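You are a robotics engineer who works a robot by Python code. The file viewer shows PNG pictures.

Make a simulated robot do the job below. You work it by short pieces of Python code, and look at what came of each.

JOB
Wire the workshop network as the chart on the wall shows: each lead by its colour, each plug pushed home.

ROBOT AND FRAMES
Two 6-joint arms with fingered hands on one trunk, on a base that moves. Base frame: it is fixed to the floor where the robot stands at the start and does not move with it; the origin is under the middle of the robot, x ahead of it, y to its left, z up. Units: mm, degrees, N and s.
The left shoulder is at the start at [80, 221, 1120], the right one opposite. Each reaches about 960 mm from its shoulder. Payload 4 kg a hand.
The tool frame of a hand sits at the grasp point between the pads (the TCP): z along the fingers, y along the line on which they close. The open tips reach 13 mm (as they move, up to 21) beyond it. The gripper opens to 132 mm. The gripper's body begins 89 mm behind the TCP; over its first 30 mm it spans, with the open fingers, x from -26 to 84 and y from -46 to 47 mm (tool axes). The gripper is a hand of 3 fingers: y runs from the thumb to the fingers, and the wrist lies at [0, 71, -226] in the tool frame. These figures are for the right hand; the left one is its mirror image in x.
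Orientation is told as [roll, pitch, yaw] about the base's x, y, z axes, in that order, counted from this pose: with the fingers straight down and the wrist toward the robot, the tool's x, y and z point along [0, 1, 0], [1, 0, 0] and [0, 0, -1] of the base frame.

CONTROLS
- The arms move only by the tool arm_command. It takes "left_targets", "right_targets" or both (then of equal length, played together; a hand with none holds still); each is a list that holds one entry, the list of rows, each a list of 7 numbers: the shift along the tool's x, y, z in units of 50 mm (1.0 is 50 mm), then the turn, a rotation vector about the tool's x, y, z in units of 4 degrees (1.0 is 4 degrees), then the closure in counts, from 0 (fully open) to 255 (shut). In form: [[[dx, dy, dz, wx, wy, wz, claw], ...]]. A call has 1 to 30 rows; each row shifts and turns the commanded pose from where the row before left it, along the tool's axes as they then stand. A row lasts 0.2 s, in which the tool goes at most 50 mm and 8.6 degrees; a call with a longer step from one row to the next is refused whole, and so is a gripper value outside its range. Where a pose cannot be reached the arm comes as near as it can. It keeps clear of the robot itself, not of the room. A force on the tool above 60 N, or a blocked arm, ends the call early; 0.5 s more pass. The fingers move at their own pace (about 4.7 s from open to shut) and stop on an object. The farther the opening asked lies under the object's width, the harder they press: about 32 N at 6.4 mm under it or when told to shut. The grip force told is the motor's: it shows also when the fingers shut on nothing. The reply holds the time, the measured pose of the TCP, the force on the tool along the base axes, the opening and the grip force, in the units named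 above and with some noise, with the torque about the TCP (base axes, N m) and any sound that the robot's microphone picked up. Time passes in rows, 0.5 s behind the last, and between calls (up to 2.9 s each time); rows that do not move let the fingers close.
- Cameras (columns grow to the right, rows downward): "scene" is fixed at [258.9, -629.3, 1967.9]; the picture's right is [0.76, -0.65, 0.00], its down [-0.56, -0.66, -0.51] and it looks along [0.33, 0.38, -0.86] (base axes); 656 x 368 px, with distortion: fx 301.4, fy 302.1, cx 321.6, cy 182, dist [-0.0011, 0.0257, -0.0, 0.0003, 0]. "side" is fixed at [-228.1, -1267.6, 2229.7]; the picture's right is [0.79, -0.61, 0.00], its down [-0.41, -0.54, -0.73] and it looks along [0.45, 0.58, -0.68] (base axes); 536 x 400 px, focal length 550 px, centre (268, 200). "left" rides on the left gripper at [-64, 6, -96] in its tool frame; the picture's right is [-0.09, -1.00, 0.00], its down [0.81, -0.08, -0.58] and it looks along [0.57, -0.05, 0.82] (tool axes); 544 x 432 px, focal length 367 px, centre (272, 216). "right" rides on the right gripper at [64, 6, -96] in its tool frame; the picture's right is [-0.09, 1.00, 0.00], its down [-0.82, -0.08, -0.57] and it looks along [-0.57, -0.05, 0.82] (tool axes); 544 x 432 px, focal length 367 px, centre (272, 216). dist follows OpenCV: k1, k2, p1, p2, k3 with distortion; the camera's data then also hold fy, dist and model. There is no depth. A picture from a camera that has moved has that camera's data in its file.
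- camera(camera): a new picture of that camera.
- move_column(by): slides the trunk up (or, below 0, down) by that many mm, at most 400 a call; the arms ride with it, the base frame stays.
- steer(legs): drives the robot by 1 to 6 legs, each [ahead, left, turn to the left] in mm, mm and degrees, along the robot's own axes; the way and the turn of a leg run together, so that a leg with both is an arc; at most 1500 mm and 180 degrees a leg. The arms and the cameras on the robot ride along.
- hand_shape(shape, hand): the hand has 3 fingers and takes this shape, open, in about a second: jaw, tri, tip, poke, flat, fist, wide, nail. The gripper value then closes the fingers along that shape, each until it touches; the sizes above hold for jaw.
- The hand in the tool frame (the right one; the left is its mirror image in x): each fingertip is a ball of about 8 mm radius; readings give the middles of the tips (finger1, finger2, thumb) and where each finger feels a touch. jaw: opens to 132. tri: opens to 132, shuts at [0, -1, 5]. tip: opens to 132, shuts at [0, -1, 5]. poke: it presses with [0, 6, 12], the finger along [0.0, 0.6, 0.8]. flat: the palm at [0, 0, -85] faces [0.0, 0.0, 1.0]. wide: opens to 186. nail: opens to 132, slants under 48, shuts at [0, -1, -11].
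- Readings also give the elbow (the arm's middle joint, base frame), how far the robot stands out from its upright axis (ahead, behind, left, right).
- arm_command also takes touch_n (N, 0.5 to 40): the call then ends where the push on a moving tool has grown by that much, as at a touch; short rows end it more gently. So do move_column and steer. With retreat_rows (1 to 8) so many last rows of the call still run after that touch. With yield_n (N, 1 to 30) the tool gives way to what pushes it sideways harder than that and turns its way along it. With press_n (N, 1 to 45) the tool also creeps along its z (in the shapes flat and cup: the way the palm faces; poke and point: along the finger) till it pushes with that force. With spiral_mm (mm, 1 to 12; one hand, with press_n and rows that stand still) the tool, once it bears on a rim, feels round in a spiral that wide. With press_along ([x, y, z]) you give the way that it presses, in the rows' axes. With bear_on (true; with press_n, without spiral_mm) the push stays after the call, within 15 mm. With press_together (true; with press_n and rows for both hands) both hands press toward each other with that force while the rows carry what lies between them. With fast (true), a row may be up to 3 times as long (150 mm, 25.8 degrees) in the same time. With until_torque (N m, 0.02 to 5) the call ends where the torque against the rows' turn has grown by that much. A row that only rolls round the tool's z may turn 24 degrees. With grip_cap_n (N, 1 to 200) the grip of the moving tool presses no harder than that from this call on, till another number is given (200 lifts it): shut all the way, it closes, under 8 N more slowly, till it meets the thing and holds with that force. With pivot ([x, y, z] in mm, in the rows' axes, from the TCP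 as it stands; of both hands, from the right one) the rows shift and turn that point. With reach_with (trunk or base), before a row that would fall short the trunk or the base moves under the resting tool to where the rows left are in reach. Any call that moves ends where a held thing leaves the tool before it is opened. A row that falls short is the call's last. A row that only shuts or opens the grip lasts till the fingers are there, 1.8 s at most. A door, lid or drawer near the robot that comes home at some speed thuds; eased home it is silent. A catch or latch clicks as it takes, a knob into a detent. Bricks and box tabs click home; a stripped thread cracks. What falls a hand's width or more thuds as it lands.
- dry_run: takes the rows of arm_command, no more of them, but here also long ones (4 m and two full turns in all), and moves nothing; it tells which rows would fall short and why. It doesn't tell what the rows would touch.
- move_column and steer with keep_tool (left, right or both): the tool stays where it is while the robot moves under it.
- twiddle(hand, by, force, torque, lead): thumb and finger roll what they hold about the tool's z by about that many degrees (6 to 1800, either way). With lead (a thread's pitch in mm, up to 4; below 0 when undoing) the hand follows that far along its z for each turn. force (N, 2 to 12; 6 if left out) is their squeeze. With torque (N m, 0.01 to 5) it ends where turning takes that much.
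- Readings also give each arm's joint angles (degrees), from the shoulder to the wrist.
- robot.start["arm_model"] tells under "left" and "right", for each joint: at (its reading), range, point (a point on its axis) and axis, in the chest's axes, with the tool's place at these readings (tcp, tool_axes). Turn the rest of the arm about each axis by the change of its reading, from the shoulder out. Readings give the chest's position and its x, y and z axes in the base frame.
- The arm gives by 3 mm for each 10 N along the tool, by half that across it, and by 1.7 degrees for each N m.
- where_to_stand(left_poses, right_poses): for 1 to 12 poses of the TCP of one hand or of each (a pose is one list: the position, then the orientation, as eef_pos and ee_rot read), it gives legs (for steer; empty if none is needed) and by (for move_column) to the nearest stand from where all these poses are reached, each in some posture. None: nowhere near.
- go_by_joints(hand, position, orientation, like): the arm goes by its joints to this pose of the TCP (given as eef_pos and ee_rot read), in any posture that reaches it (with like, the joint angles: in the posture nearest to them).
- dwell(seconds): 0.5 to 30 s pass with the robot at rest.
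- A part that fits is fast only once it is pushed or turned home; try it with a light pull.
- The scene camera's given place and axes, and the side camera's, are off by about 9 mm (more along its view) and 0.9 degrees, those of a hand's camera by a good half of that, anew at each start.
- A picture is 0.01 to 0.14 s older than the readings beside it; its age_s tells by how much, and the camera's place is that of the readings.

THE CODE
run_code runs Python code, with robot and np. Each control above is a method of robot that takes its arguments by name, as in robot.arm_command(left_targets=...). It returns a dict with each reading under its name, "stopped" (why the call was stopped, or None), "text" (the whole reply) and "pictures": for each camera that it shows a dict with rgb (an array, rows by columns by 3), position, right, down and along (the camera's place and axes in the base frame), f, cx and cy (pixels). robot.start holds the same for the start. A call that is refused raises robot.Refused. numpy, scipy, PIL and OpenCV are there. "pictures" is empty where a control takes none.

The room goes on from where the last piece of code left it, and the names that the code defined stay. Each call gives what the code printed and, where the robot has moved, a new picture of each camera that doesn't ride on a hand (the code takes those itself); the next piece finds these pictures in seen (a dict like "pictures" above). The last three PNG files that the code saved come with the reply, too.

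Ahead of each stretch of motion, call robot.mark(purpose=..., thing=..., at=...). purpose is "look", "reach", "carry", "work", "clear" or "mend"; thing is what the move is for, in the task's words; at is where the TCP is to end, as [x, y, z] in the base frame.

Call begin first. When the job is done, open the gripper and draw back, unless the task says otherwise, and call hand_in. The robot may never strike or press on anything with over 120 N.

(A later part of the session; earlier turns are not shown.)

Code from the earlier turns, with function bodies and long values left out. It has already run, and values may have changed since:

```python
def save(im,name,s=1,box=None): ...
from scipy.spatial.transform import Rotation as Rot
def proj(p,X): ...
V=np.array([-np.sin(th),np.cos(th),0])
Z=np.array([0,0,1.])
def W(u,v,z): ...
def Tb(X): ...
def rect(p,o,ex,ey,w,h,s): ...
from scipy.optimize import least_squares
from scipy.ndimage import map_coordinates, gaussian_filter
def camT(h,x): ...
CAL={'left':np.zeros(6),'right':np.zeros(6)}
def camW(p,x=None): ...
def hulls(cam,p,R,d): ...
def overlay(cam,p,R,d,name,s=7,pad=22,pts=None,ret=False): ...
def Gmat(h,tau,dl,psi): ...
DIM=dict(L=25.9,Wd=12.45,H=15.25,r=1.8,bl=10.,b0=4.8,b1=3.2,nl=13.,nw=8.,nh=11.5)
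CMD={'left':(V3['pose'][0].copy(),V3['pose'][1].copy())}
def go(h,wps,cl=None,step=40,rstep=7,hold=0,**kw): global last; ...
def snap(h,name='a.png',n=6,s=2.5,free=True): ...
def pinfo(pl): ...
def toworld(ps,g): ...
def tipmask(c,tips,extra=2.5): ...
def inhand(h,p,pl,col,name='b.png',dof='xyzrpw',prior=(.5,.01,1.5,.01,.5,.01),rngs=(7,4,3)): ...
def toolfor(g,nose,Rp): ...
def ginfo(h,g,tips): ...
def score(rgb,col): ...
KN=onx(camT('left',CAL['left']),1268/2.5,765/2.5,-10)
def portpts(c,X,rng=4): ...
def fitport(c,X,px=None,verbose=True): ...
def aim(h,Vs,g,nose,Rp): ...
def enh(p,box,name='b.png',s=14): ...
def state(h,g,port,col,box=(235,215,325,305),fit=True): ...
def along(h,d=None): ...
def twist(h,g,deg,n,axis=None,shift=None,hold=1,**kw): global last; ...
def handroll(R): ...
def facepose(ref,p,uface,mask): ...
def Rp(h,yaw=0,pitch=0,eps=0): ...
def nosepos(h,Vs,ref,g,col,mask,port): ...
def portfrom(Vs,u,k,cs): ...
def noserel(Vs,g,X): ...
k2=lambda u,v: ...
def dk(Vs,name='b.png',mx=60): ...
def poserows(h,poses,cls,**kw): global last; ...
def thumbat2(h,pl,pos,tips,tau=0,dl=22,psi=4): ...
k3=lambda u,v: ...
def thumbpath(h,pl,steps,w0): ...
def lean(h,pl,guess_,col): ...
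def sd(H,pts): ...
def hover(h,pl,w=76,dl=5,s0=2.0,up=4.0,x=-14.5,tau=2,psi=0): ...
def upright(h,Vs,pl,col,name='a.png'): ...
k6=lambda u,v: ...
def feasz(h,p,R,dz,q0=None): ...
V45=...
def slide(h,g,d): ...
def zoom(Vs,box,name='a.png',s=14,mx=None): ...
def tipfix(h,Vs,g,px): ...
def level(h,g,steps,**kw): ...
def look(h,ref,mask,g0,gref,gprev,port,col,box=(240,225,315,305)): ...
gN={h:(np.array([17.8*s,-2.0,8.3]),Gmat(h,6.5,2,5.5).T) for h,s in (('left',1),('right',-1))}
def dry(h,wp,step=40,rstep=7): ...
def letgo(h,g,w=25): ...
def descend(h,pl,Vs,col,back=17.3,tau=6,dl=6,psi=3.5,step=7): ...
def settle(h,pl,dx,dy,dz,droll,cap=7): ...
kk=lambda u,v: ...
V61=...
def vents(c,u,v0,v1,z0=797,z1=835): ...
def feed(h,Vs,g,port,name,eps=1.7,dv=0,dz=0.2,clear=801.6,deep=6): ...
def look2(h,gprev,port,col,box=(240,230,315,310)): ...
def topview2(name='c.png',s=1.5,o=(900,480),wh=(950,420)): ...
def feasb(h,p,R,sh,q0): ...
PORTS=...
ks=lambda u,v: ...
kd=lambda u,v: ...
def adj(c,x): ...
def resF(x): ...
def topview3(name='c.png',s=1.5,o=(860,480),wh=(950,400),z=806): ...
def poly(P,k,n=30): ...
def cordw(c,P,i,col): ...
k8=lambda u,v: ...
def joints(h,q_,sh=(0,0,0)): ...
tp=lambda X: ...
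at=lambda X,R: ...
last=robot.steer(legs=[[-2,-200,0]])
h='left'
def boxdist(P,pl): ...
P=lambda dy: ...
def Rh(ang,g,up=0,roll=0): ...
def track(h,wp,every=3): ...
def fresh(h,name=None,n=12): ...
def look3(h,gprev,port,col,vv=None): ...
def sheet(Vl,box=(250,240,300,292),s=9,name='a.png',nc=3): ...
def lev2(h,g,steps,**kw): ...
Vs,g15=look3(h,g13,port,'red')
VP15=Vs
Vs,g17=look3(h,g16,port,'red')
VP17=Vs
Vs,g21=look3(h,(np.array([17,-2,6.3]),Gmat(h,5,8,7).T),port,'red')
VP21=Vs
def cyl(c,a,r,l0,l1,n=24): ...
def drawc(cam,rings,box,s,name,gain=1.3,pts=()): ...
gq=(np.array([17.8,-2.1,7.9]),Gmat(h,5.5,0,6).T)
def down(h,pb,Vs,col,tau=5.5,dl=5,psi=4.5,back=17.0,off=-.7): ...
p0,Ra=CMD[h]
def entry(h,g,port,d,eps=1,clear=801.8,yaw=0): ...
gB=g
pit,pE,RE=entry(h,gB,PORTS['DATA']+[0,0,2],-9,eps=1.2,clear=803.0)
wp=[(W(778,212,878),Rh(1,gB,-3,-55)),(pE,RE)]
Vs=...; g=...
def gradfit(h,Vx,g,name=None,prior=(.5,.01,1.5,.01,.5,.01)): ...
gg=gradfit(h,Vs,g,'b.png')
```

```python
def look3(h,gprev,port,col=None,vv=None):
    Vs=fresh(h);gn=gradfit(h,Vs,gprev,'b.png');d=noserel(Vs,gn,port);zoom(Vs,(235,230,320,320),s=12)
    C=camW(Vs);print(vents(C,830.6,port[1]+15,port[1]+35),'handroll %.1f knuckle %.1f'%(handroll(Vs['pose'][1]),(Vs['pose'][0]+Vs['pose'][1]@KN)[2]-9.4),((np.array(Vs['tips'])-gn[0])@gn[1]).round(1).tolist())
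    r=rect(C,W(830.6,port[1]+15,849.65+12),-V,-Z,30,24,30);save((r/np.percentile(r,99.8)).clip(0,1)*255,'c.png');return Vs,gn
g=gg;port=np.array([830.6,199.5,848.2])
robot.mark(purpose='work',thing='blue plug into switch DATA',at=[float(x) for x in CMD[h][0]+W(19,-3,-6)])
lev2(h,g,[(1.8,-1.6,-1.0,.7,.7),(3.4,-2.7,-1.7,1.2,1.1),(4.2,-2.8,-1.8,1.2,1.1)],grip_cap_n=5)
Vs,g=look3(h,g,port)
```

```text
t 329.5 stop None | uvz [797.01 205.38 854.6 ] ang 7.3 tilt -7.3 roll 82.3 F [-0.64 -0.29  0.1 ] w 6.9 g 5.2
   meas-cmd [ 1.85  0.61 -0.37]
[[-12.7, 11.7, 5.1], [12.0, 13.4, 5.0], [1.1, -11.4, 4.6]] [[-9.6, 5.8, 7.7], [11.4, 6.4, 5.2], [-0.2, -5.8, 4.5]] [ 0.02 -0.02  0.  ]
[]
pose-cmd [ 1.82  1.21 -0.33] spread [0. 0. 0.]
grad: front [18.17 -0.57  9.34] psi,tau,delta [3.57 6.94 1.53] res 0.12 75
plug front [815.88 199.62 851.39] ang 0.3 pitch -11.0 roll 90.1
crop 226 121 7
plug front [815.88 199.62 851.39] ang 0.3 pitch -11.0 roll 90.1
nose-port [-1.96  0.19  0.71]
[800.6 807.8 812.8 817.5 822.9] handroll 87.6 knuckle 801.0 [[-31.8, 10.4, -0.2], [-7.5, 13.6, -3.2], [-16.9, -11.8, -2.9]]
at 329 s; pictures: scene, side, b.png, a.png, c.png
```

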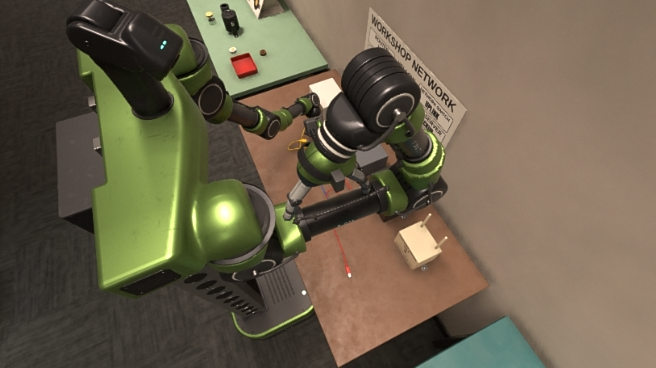

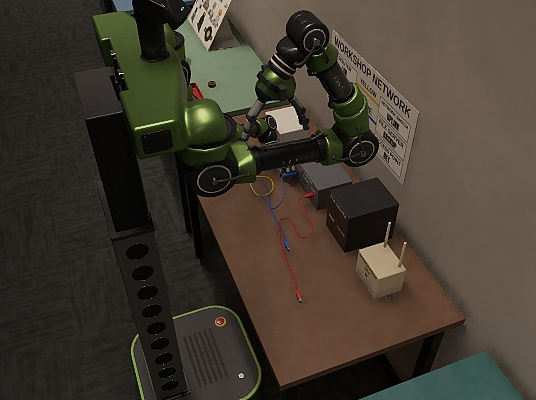

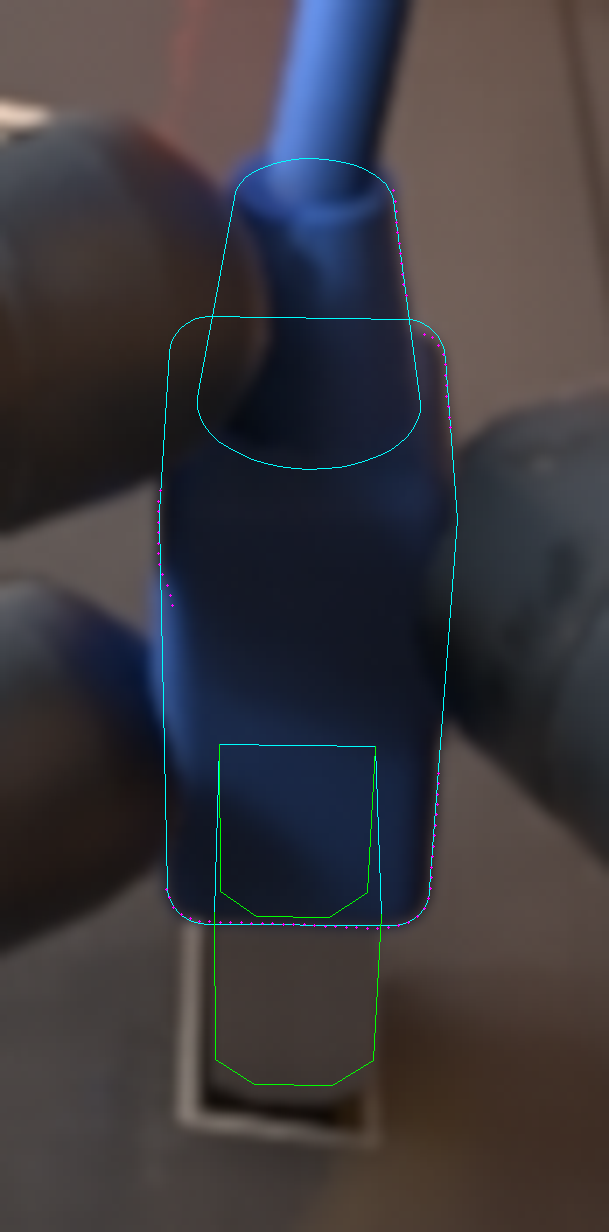

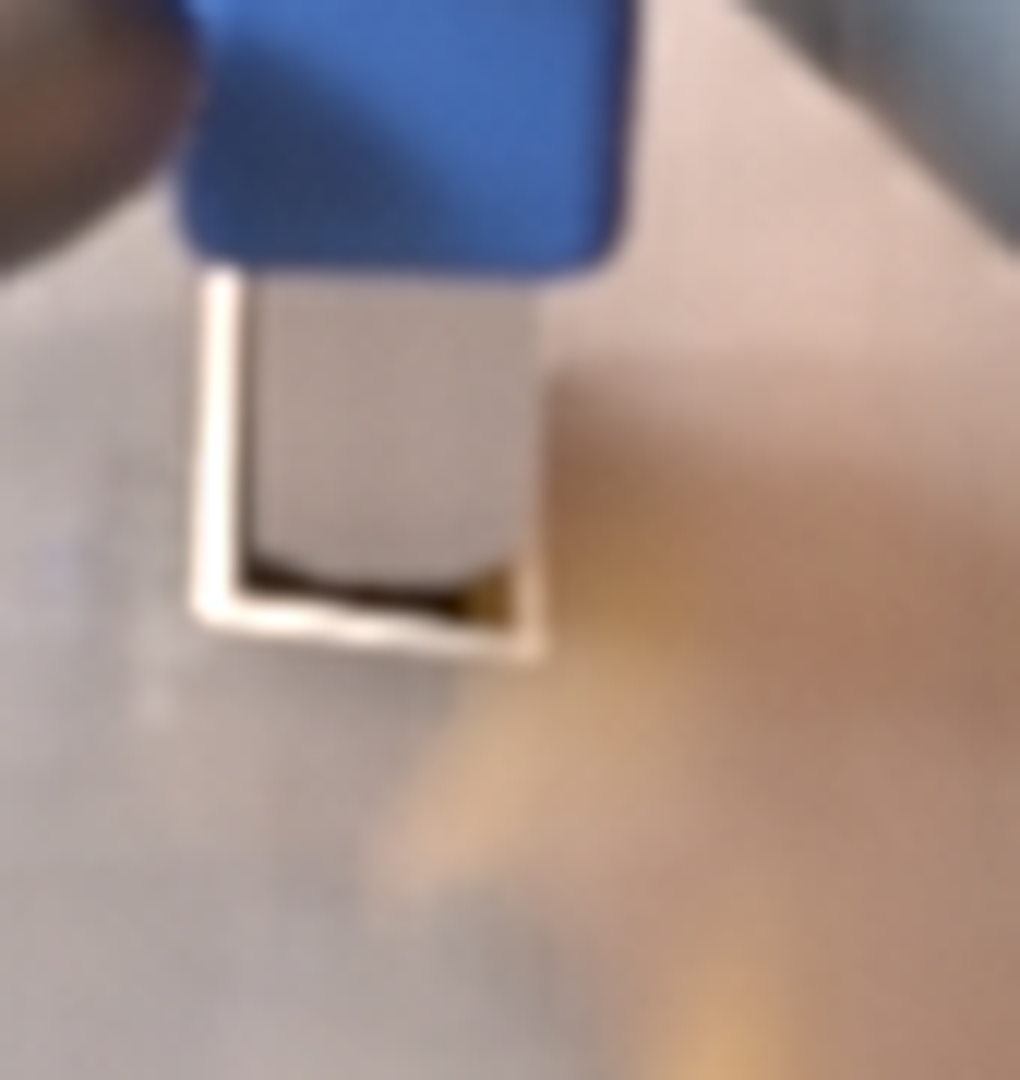

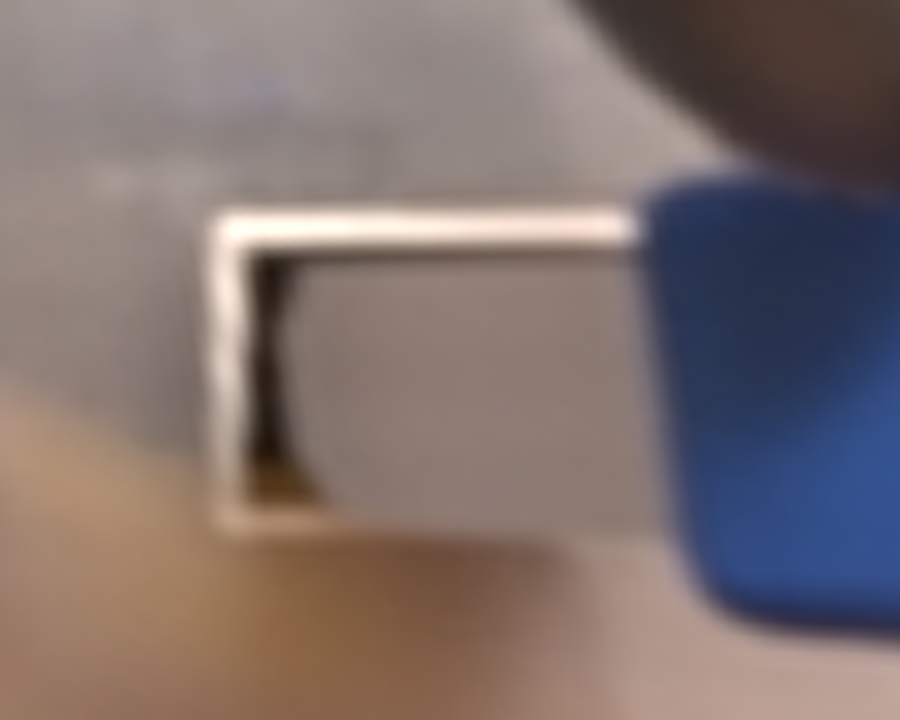

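```python
lev2(h,g,[(0.8,.4,.2,.8,.7)]+[(0.8+1.15*i,.4,.2,1,.8) for i in range(1,6)],touch_n=5)
Vs,g1=look3(h,g,port)
```

```text
t 331.1 stop None | uvz [798.98 205.01 854.6 ] ang 6.7 tilt -6.5 roll 82.9 F [-4.34 -0.11  0.6 ] w 6.9 g 5.4
   meas-cmd [-1.76 -0.11  0.37]
[[-12.7, 11.7, 5.1], [12.0, 13.4, 5.0], [1.1, -11.4, 4.6]] [[-8.2, 7.0, 5.8], [11.1, 6.5, 5.5], [0.3, -5.8, 4.9]] [-0.01 -0.05 -0.02]
[]
pose-cmd [-0.91  0.54  0.92] spread [0. 0. 0.]
grad: front [17.96 -0.56  9.36] psi,tau,delta [3.51 6.83 1.85] res 0.09 77
plug front [819.38 199.09 852.66] ang -0.2 pitch -10.1 roll 89.8
crop 226 120 7
plug front [819.38 199.09 852.66] ang -0.2 pitch -10.1 roll 89.8
nose-port [ 1.58 -0.45  2.18]
[809. 814.] handroll 87.1 knuckle 802.4 [[-31.6, 10.5, -0.2], [-7.2, 13.7, -3.2], [-16.7, -11.7, -3.1]]
at 331 s; pictures: scene, side, b.png, a.png, c.png
```

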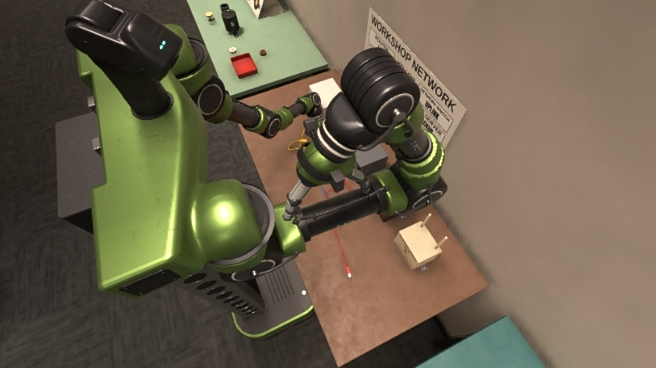

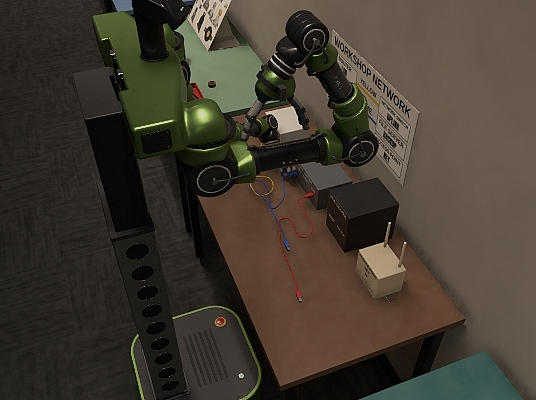

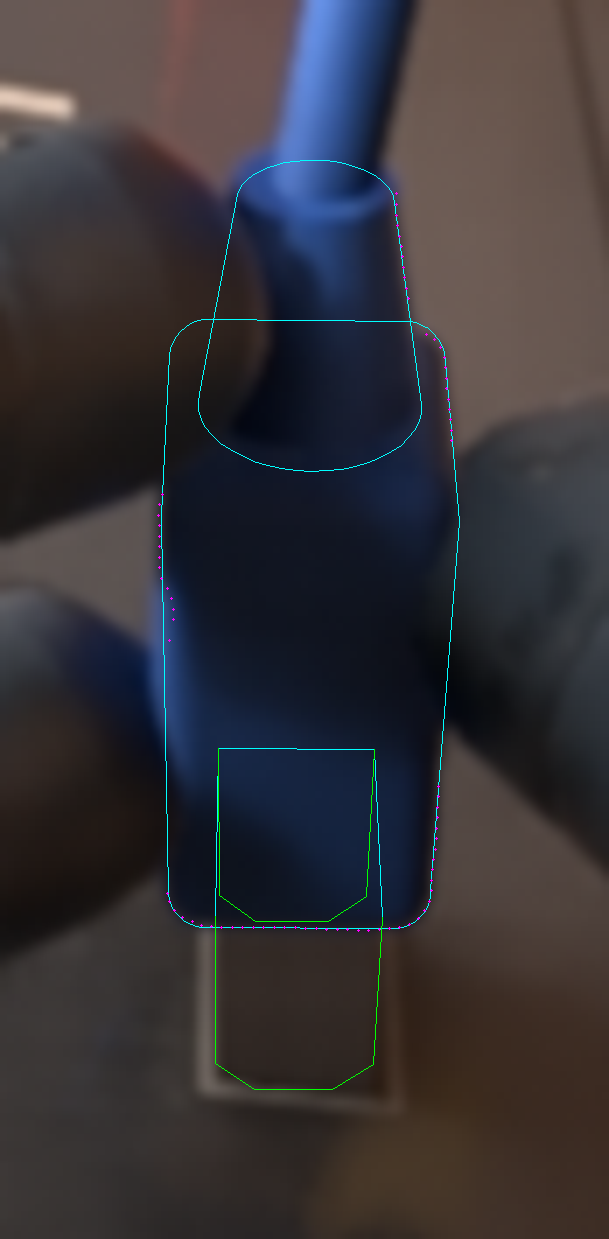

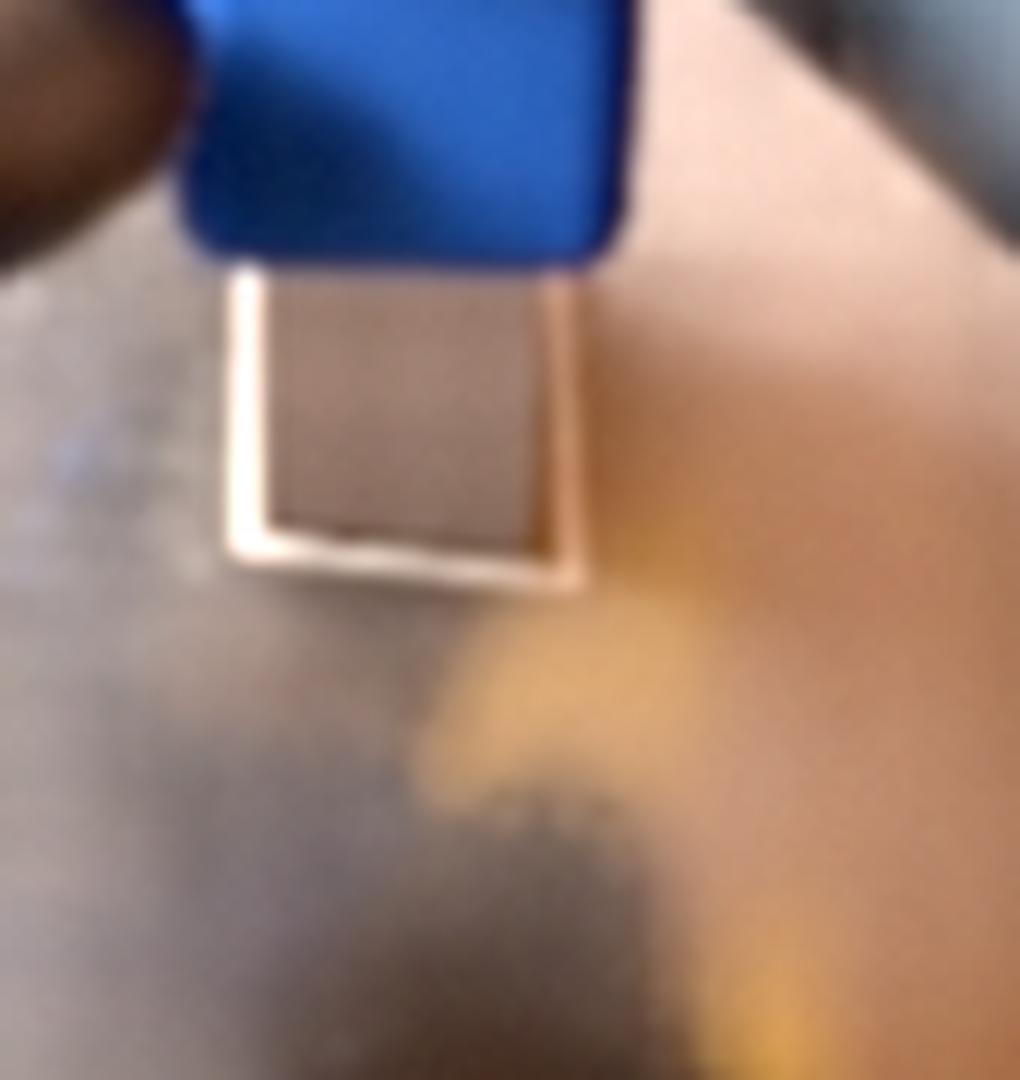

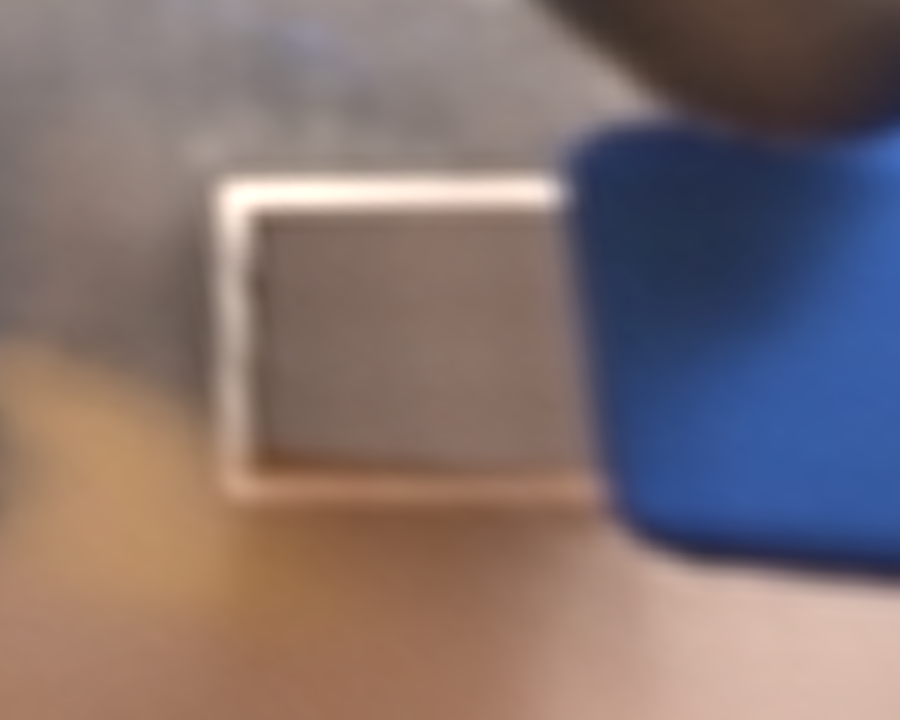

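```python
lev2(h,g1,[(0.3*i+0.04*i*i,0,0,1.0*i,max(0,0.62*i-1.2)) for i in range(1,8)],touch_n=5)
Vs,g2=look3(h,g1,port)
```

```text
t 333.0 stop None | uvz [803.   204.82 851.  ] ang 6.4 tilt 1.0 roll 84.6 F [-4.38  0.4   0.6 ] w 6.8 g 5.0
   meas-cmd [-2.28 -0.08 -0.88]
[[-12.7, 11.7, 5.1], [12.0, 13.4, 5.0], [-0.2, -13.0, 4.5]] [[-8.9, 7.0, 5.8], [11.5, 7.3, 5.2], [1.0, -5.1, 3.4]] [-0.02  0.   -0.03]
[]
pose-cmd [-2.25  0.8  -1.22] spread [0. 0. 0.]
grad: front [18.73 -0.52 10.27] psi,tau,delta [3.39 6.54 3.81] res 0.11 80
plug front [822.84 198.57 849.14] ang 0.0 pitch -2.7 roll 88.5
crop 227 121 7
plug front [822.84 198.57 849.14] ang 0.0 pitch -2.7 roll 88.5
nose-port [ 5.23 -0.92  0.33]
[801.3 803.1 812.4 828.5] handroll 84.7 knuckle 798.6 [[-32.4, 10.6, -0.7], [-8.0, 13.8, -3.5], [-18.8, -13.2, -4.4]]
at 333 s; pictures: scene, side, b.png, a.png, c.png
```

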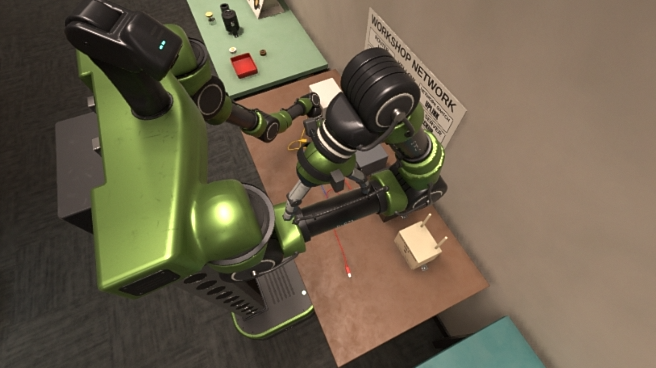

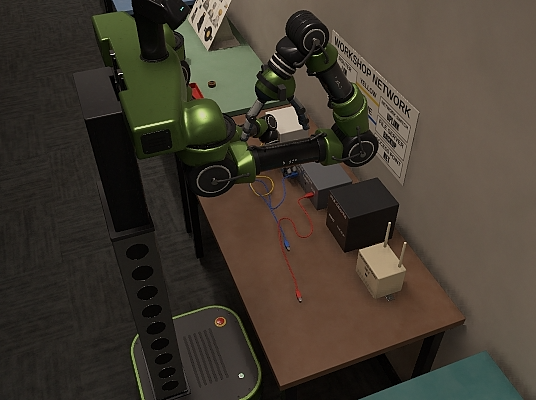

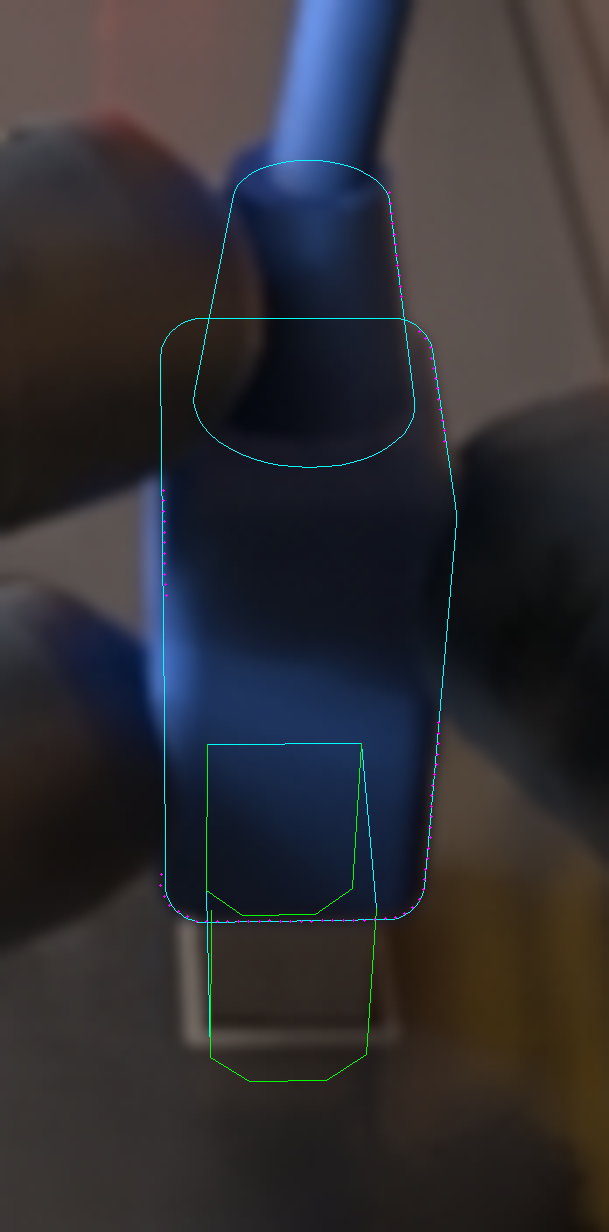

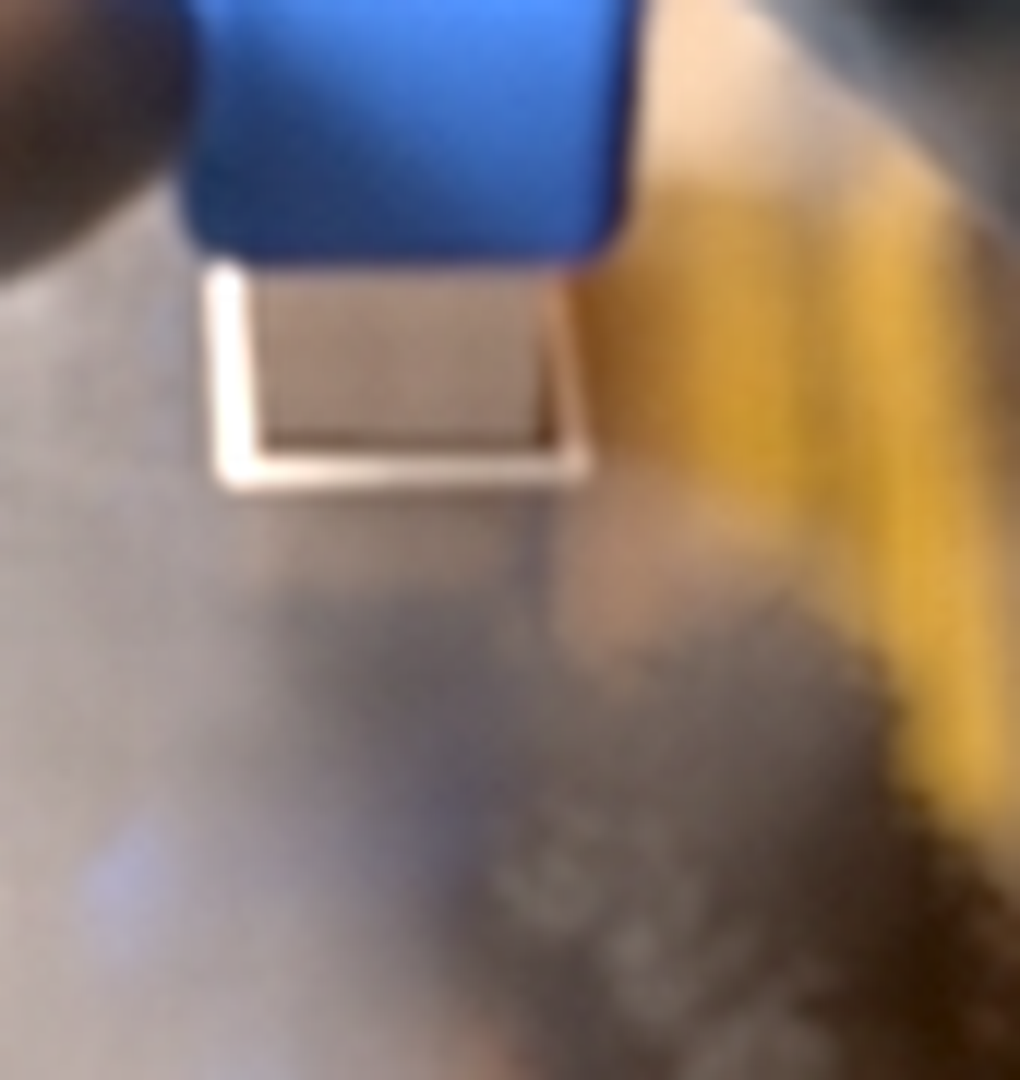

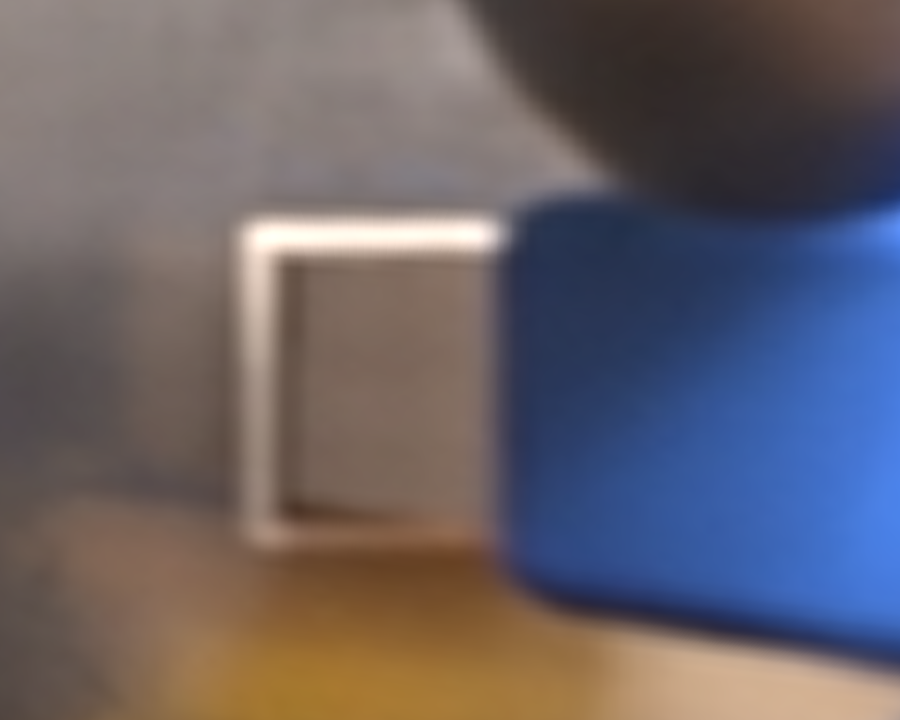

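```python
lev2(h,g2,[(1.4*i-.9,0.12*min(i,6),0.03*i,0.55*min(i,3.5),0.7*min(i,3)) for i in range(1,12)],touch_n=12,grip_cap_n=11)
Vs,g3=look3(h,g2,port)
```

```text
t 335.3 stop stopped in row 9 (left hand): the force on the tool changed by as much as was asked; the commanded pose now lies on the row's line, as far along as the tool got | uvz [808.91 205.59 849.6 ] ang 6.3 tilt 3.0 roll 82.5 F [-1.02  0.64 -0.5 ] w 7.6 g 11.0
   meas-cmd [-10.78  -0.28  -2.24]
[[-11.6, 11.0, 3.7], [12.0, 13.4, 5.0], [-0.1, -11.6, 3.7]] [[-10.0, 6.3, 6.0], [11.3, 6.8, 5.3], [0.7, -6.2, 4.7]] [ 0.01 -0.02 -0.01]
['heard: snap', "stopped in row 9 (left hand): the force on the tool changed by as much as was asked; the commanded pose now lies on the row's line, as far along as the tool got"]
pose-cmd [ 0.08  0.6  -0.72] spread [0. 0. 0.]
grad: front [19.03 -0.21 10.24] psi,tau,delta [2.9  6.36 3.55] res 0.10 56
plug front [829.17 198.83 847.7 ] ang 0.2 pitch -0.4 roll 86.4
crop 227 122 7
plug front [829.17 198.83 847.7 ] ang 0.2 pitch -0.4 roll 86.4
nose-port [11.57 -0.62 -0.58]
[812.2 814.1 827.4] handroll 83.1 knuckle 797.8 [[-31.6, 10.0, -2.4], [-8.2, 13.5, -3.6], [-19.2, -11.9, -5.1]]
at 335 s; pictures: scene, side, b.png, a.png, c.png
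```

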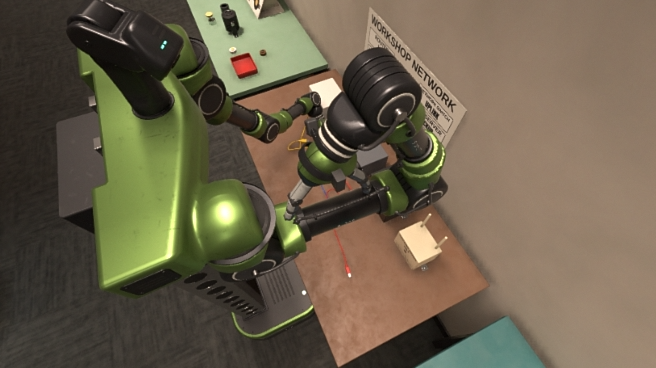

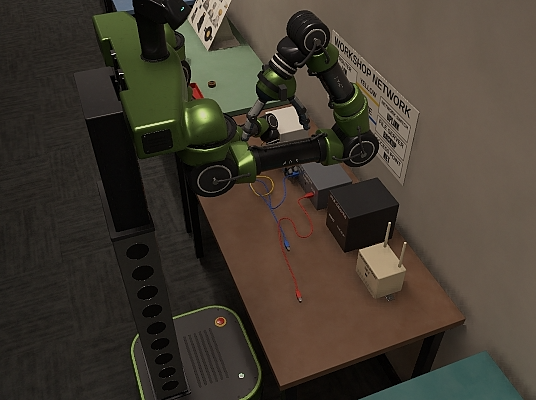

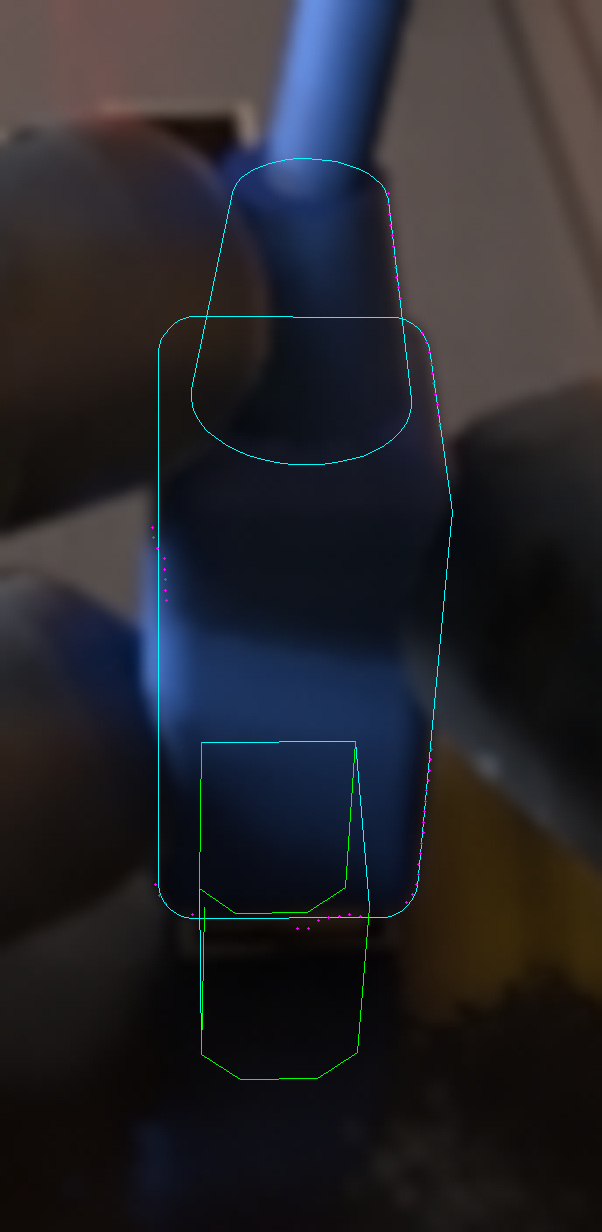

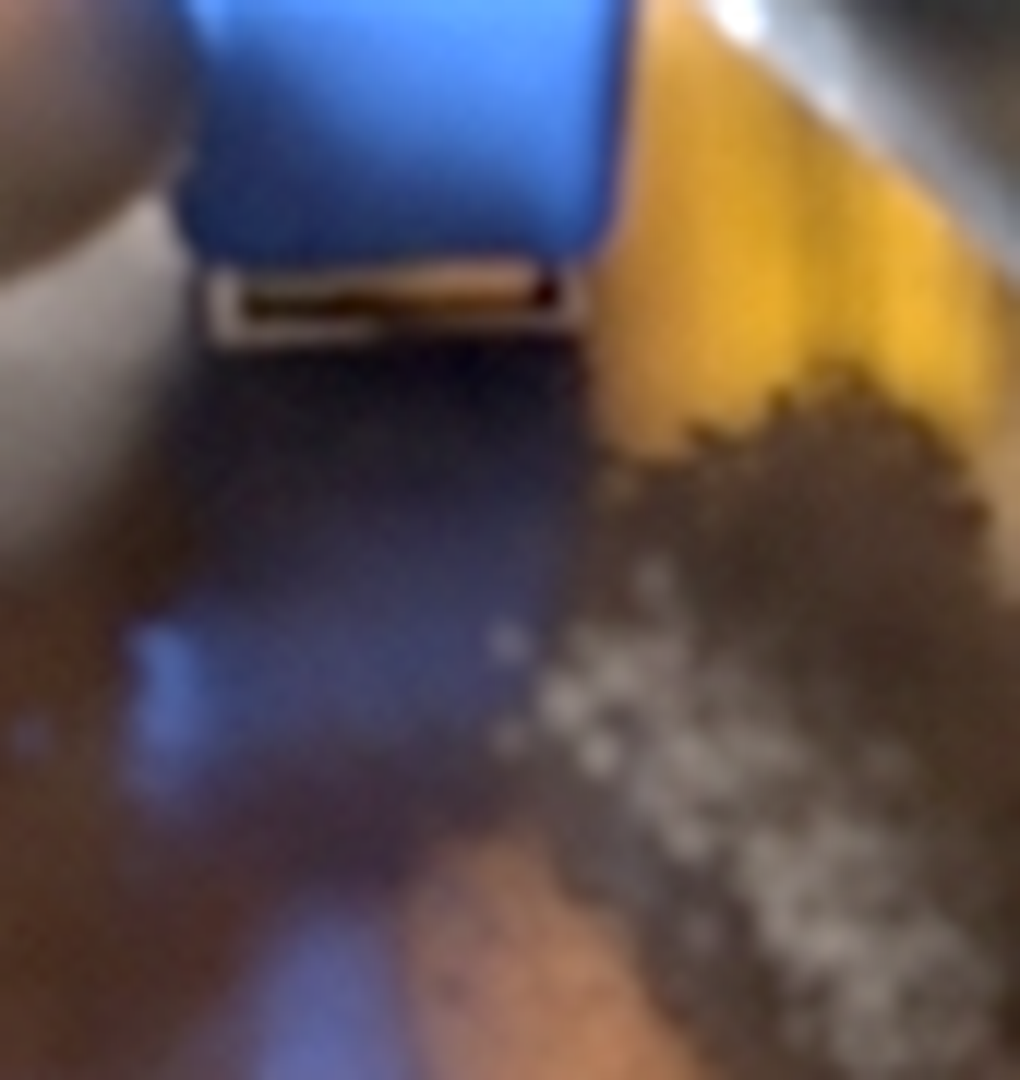

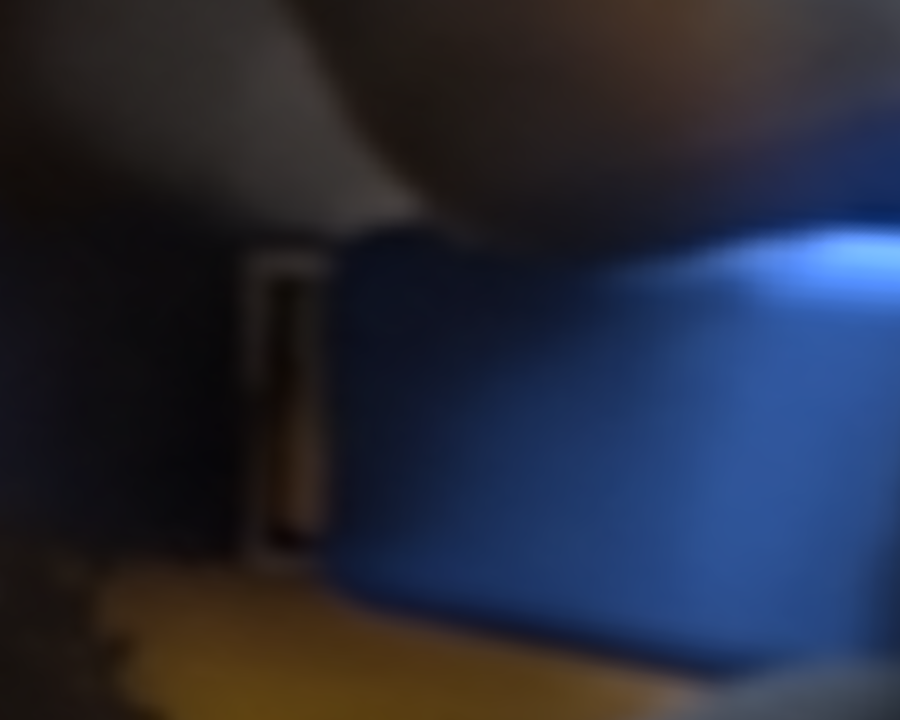

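```python
lev2(h,g3,[(1.8*i,0.05*i,0,0,0) for i in range(1,5)])
Vs=fresh(h);VB1=Vs;zoom(Vs,(235,230,320,320),s=12)
```

```text
t 336.4 stop None | uvz [808.49 205.98 849.5 ] ang 6.1 tilt 3.0 roll 82.3 F [-11.93   0.93  -0.9 ] w 6.7 g 11.3
   meas-cmd [-6.78  0.59  0.24]
[[-12.3, 11.8, 4.6], [12.0, 13.4, 5.0], [0.1, -12.0, 4.4]] [[-9.0, 6.2, 5.9], [11.6, 6.9, 4.7], [-0.8, -4.9, 3.9]] [-0.02 -0.02 -0.1 ]
[]
pose-cmd [-5.85  1.6  -0.13] spread [0. 0. 0.]
at 336 s; pictures: scene, side, a.png
```

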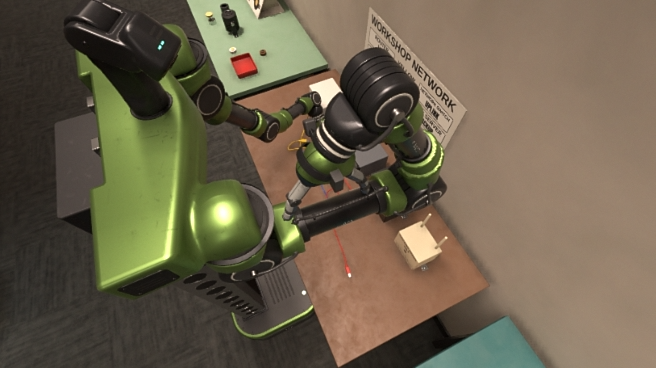

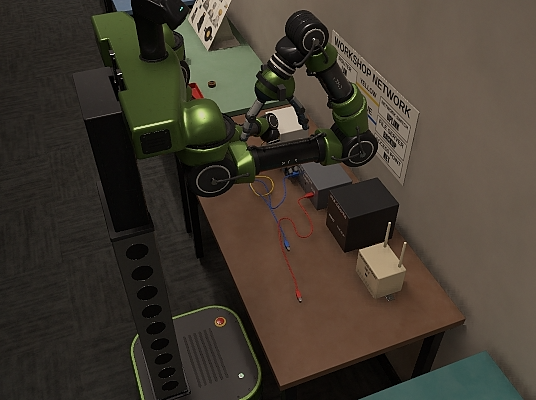

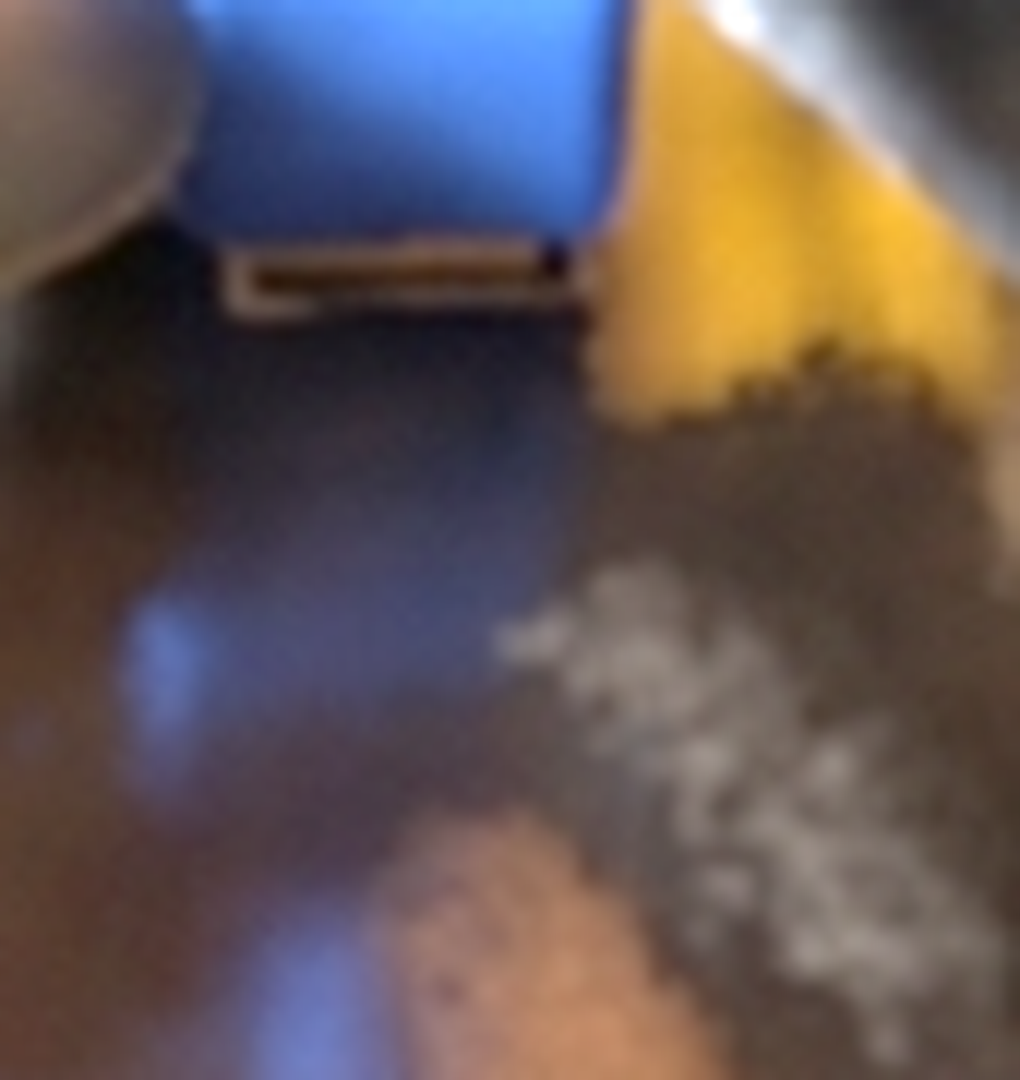

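```python
lev2(h,g3,[(1.2*i,0.1*i,-0.12*i,0,0) for i in range(1,5)],grip_cap_n=18)
Vs=fresh(h);VB2=Vs;zoom(Vs,(235,230,320,320),s=12);save(Vs['rgb'],'b.png',2.5)
```

```text
t 337.5 stop None | uvz [812.54 206.74 849.4 ] ang 5.5 tilt 2.9 roll 82.4 F [-21.03   1.84  -0.2 ] w 7.3 g 17.6
   meas-cmd [-8.33  0.57  1.34]
[[-11.9, 10.8, 3.9], [12.0, 13.4, 5.0], [0.1, -11.2, 3.8]] [[-8.5, 7.5, 4.7], [12.4, 8.3, 4.8], [-0.2, -5.1, 4.2]] [-0.06 -0.08 -0.17]
[]
pose-cmd [-8.19  1.2   1.68] spread [0. 0. 0.]
at 337 s; pictures: scene, side, a.png, b.png
```

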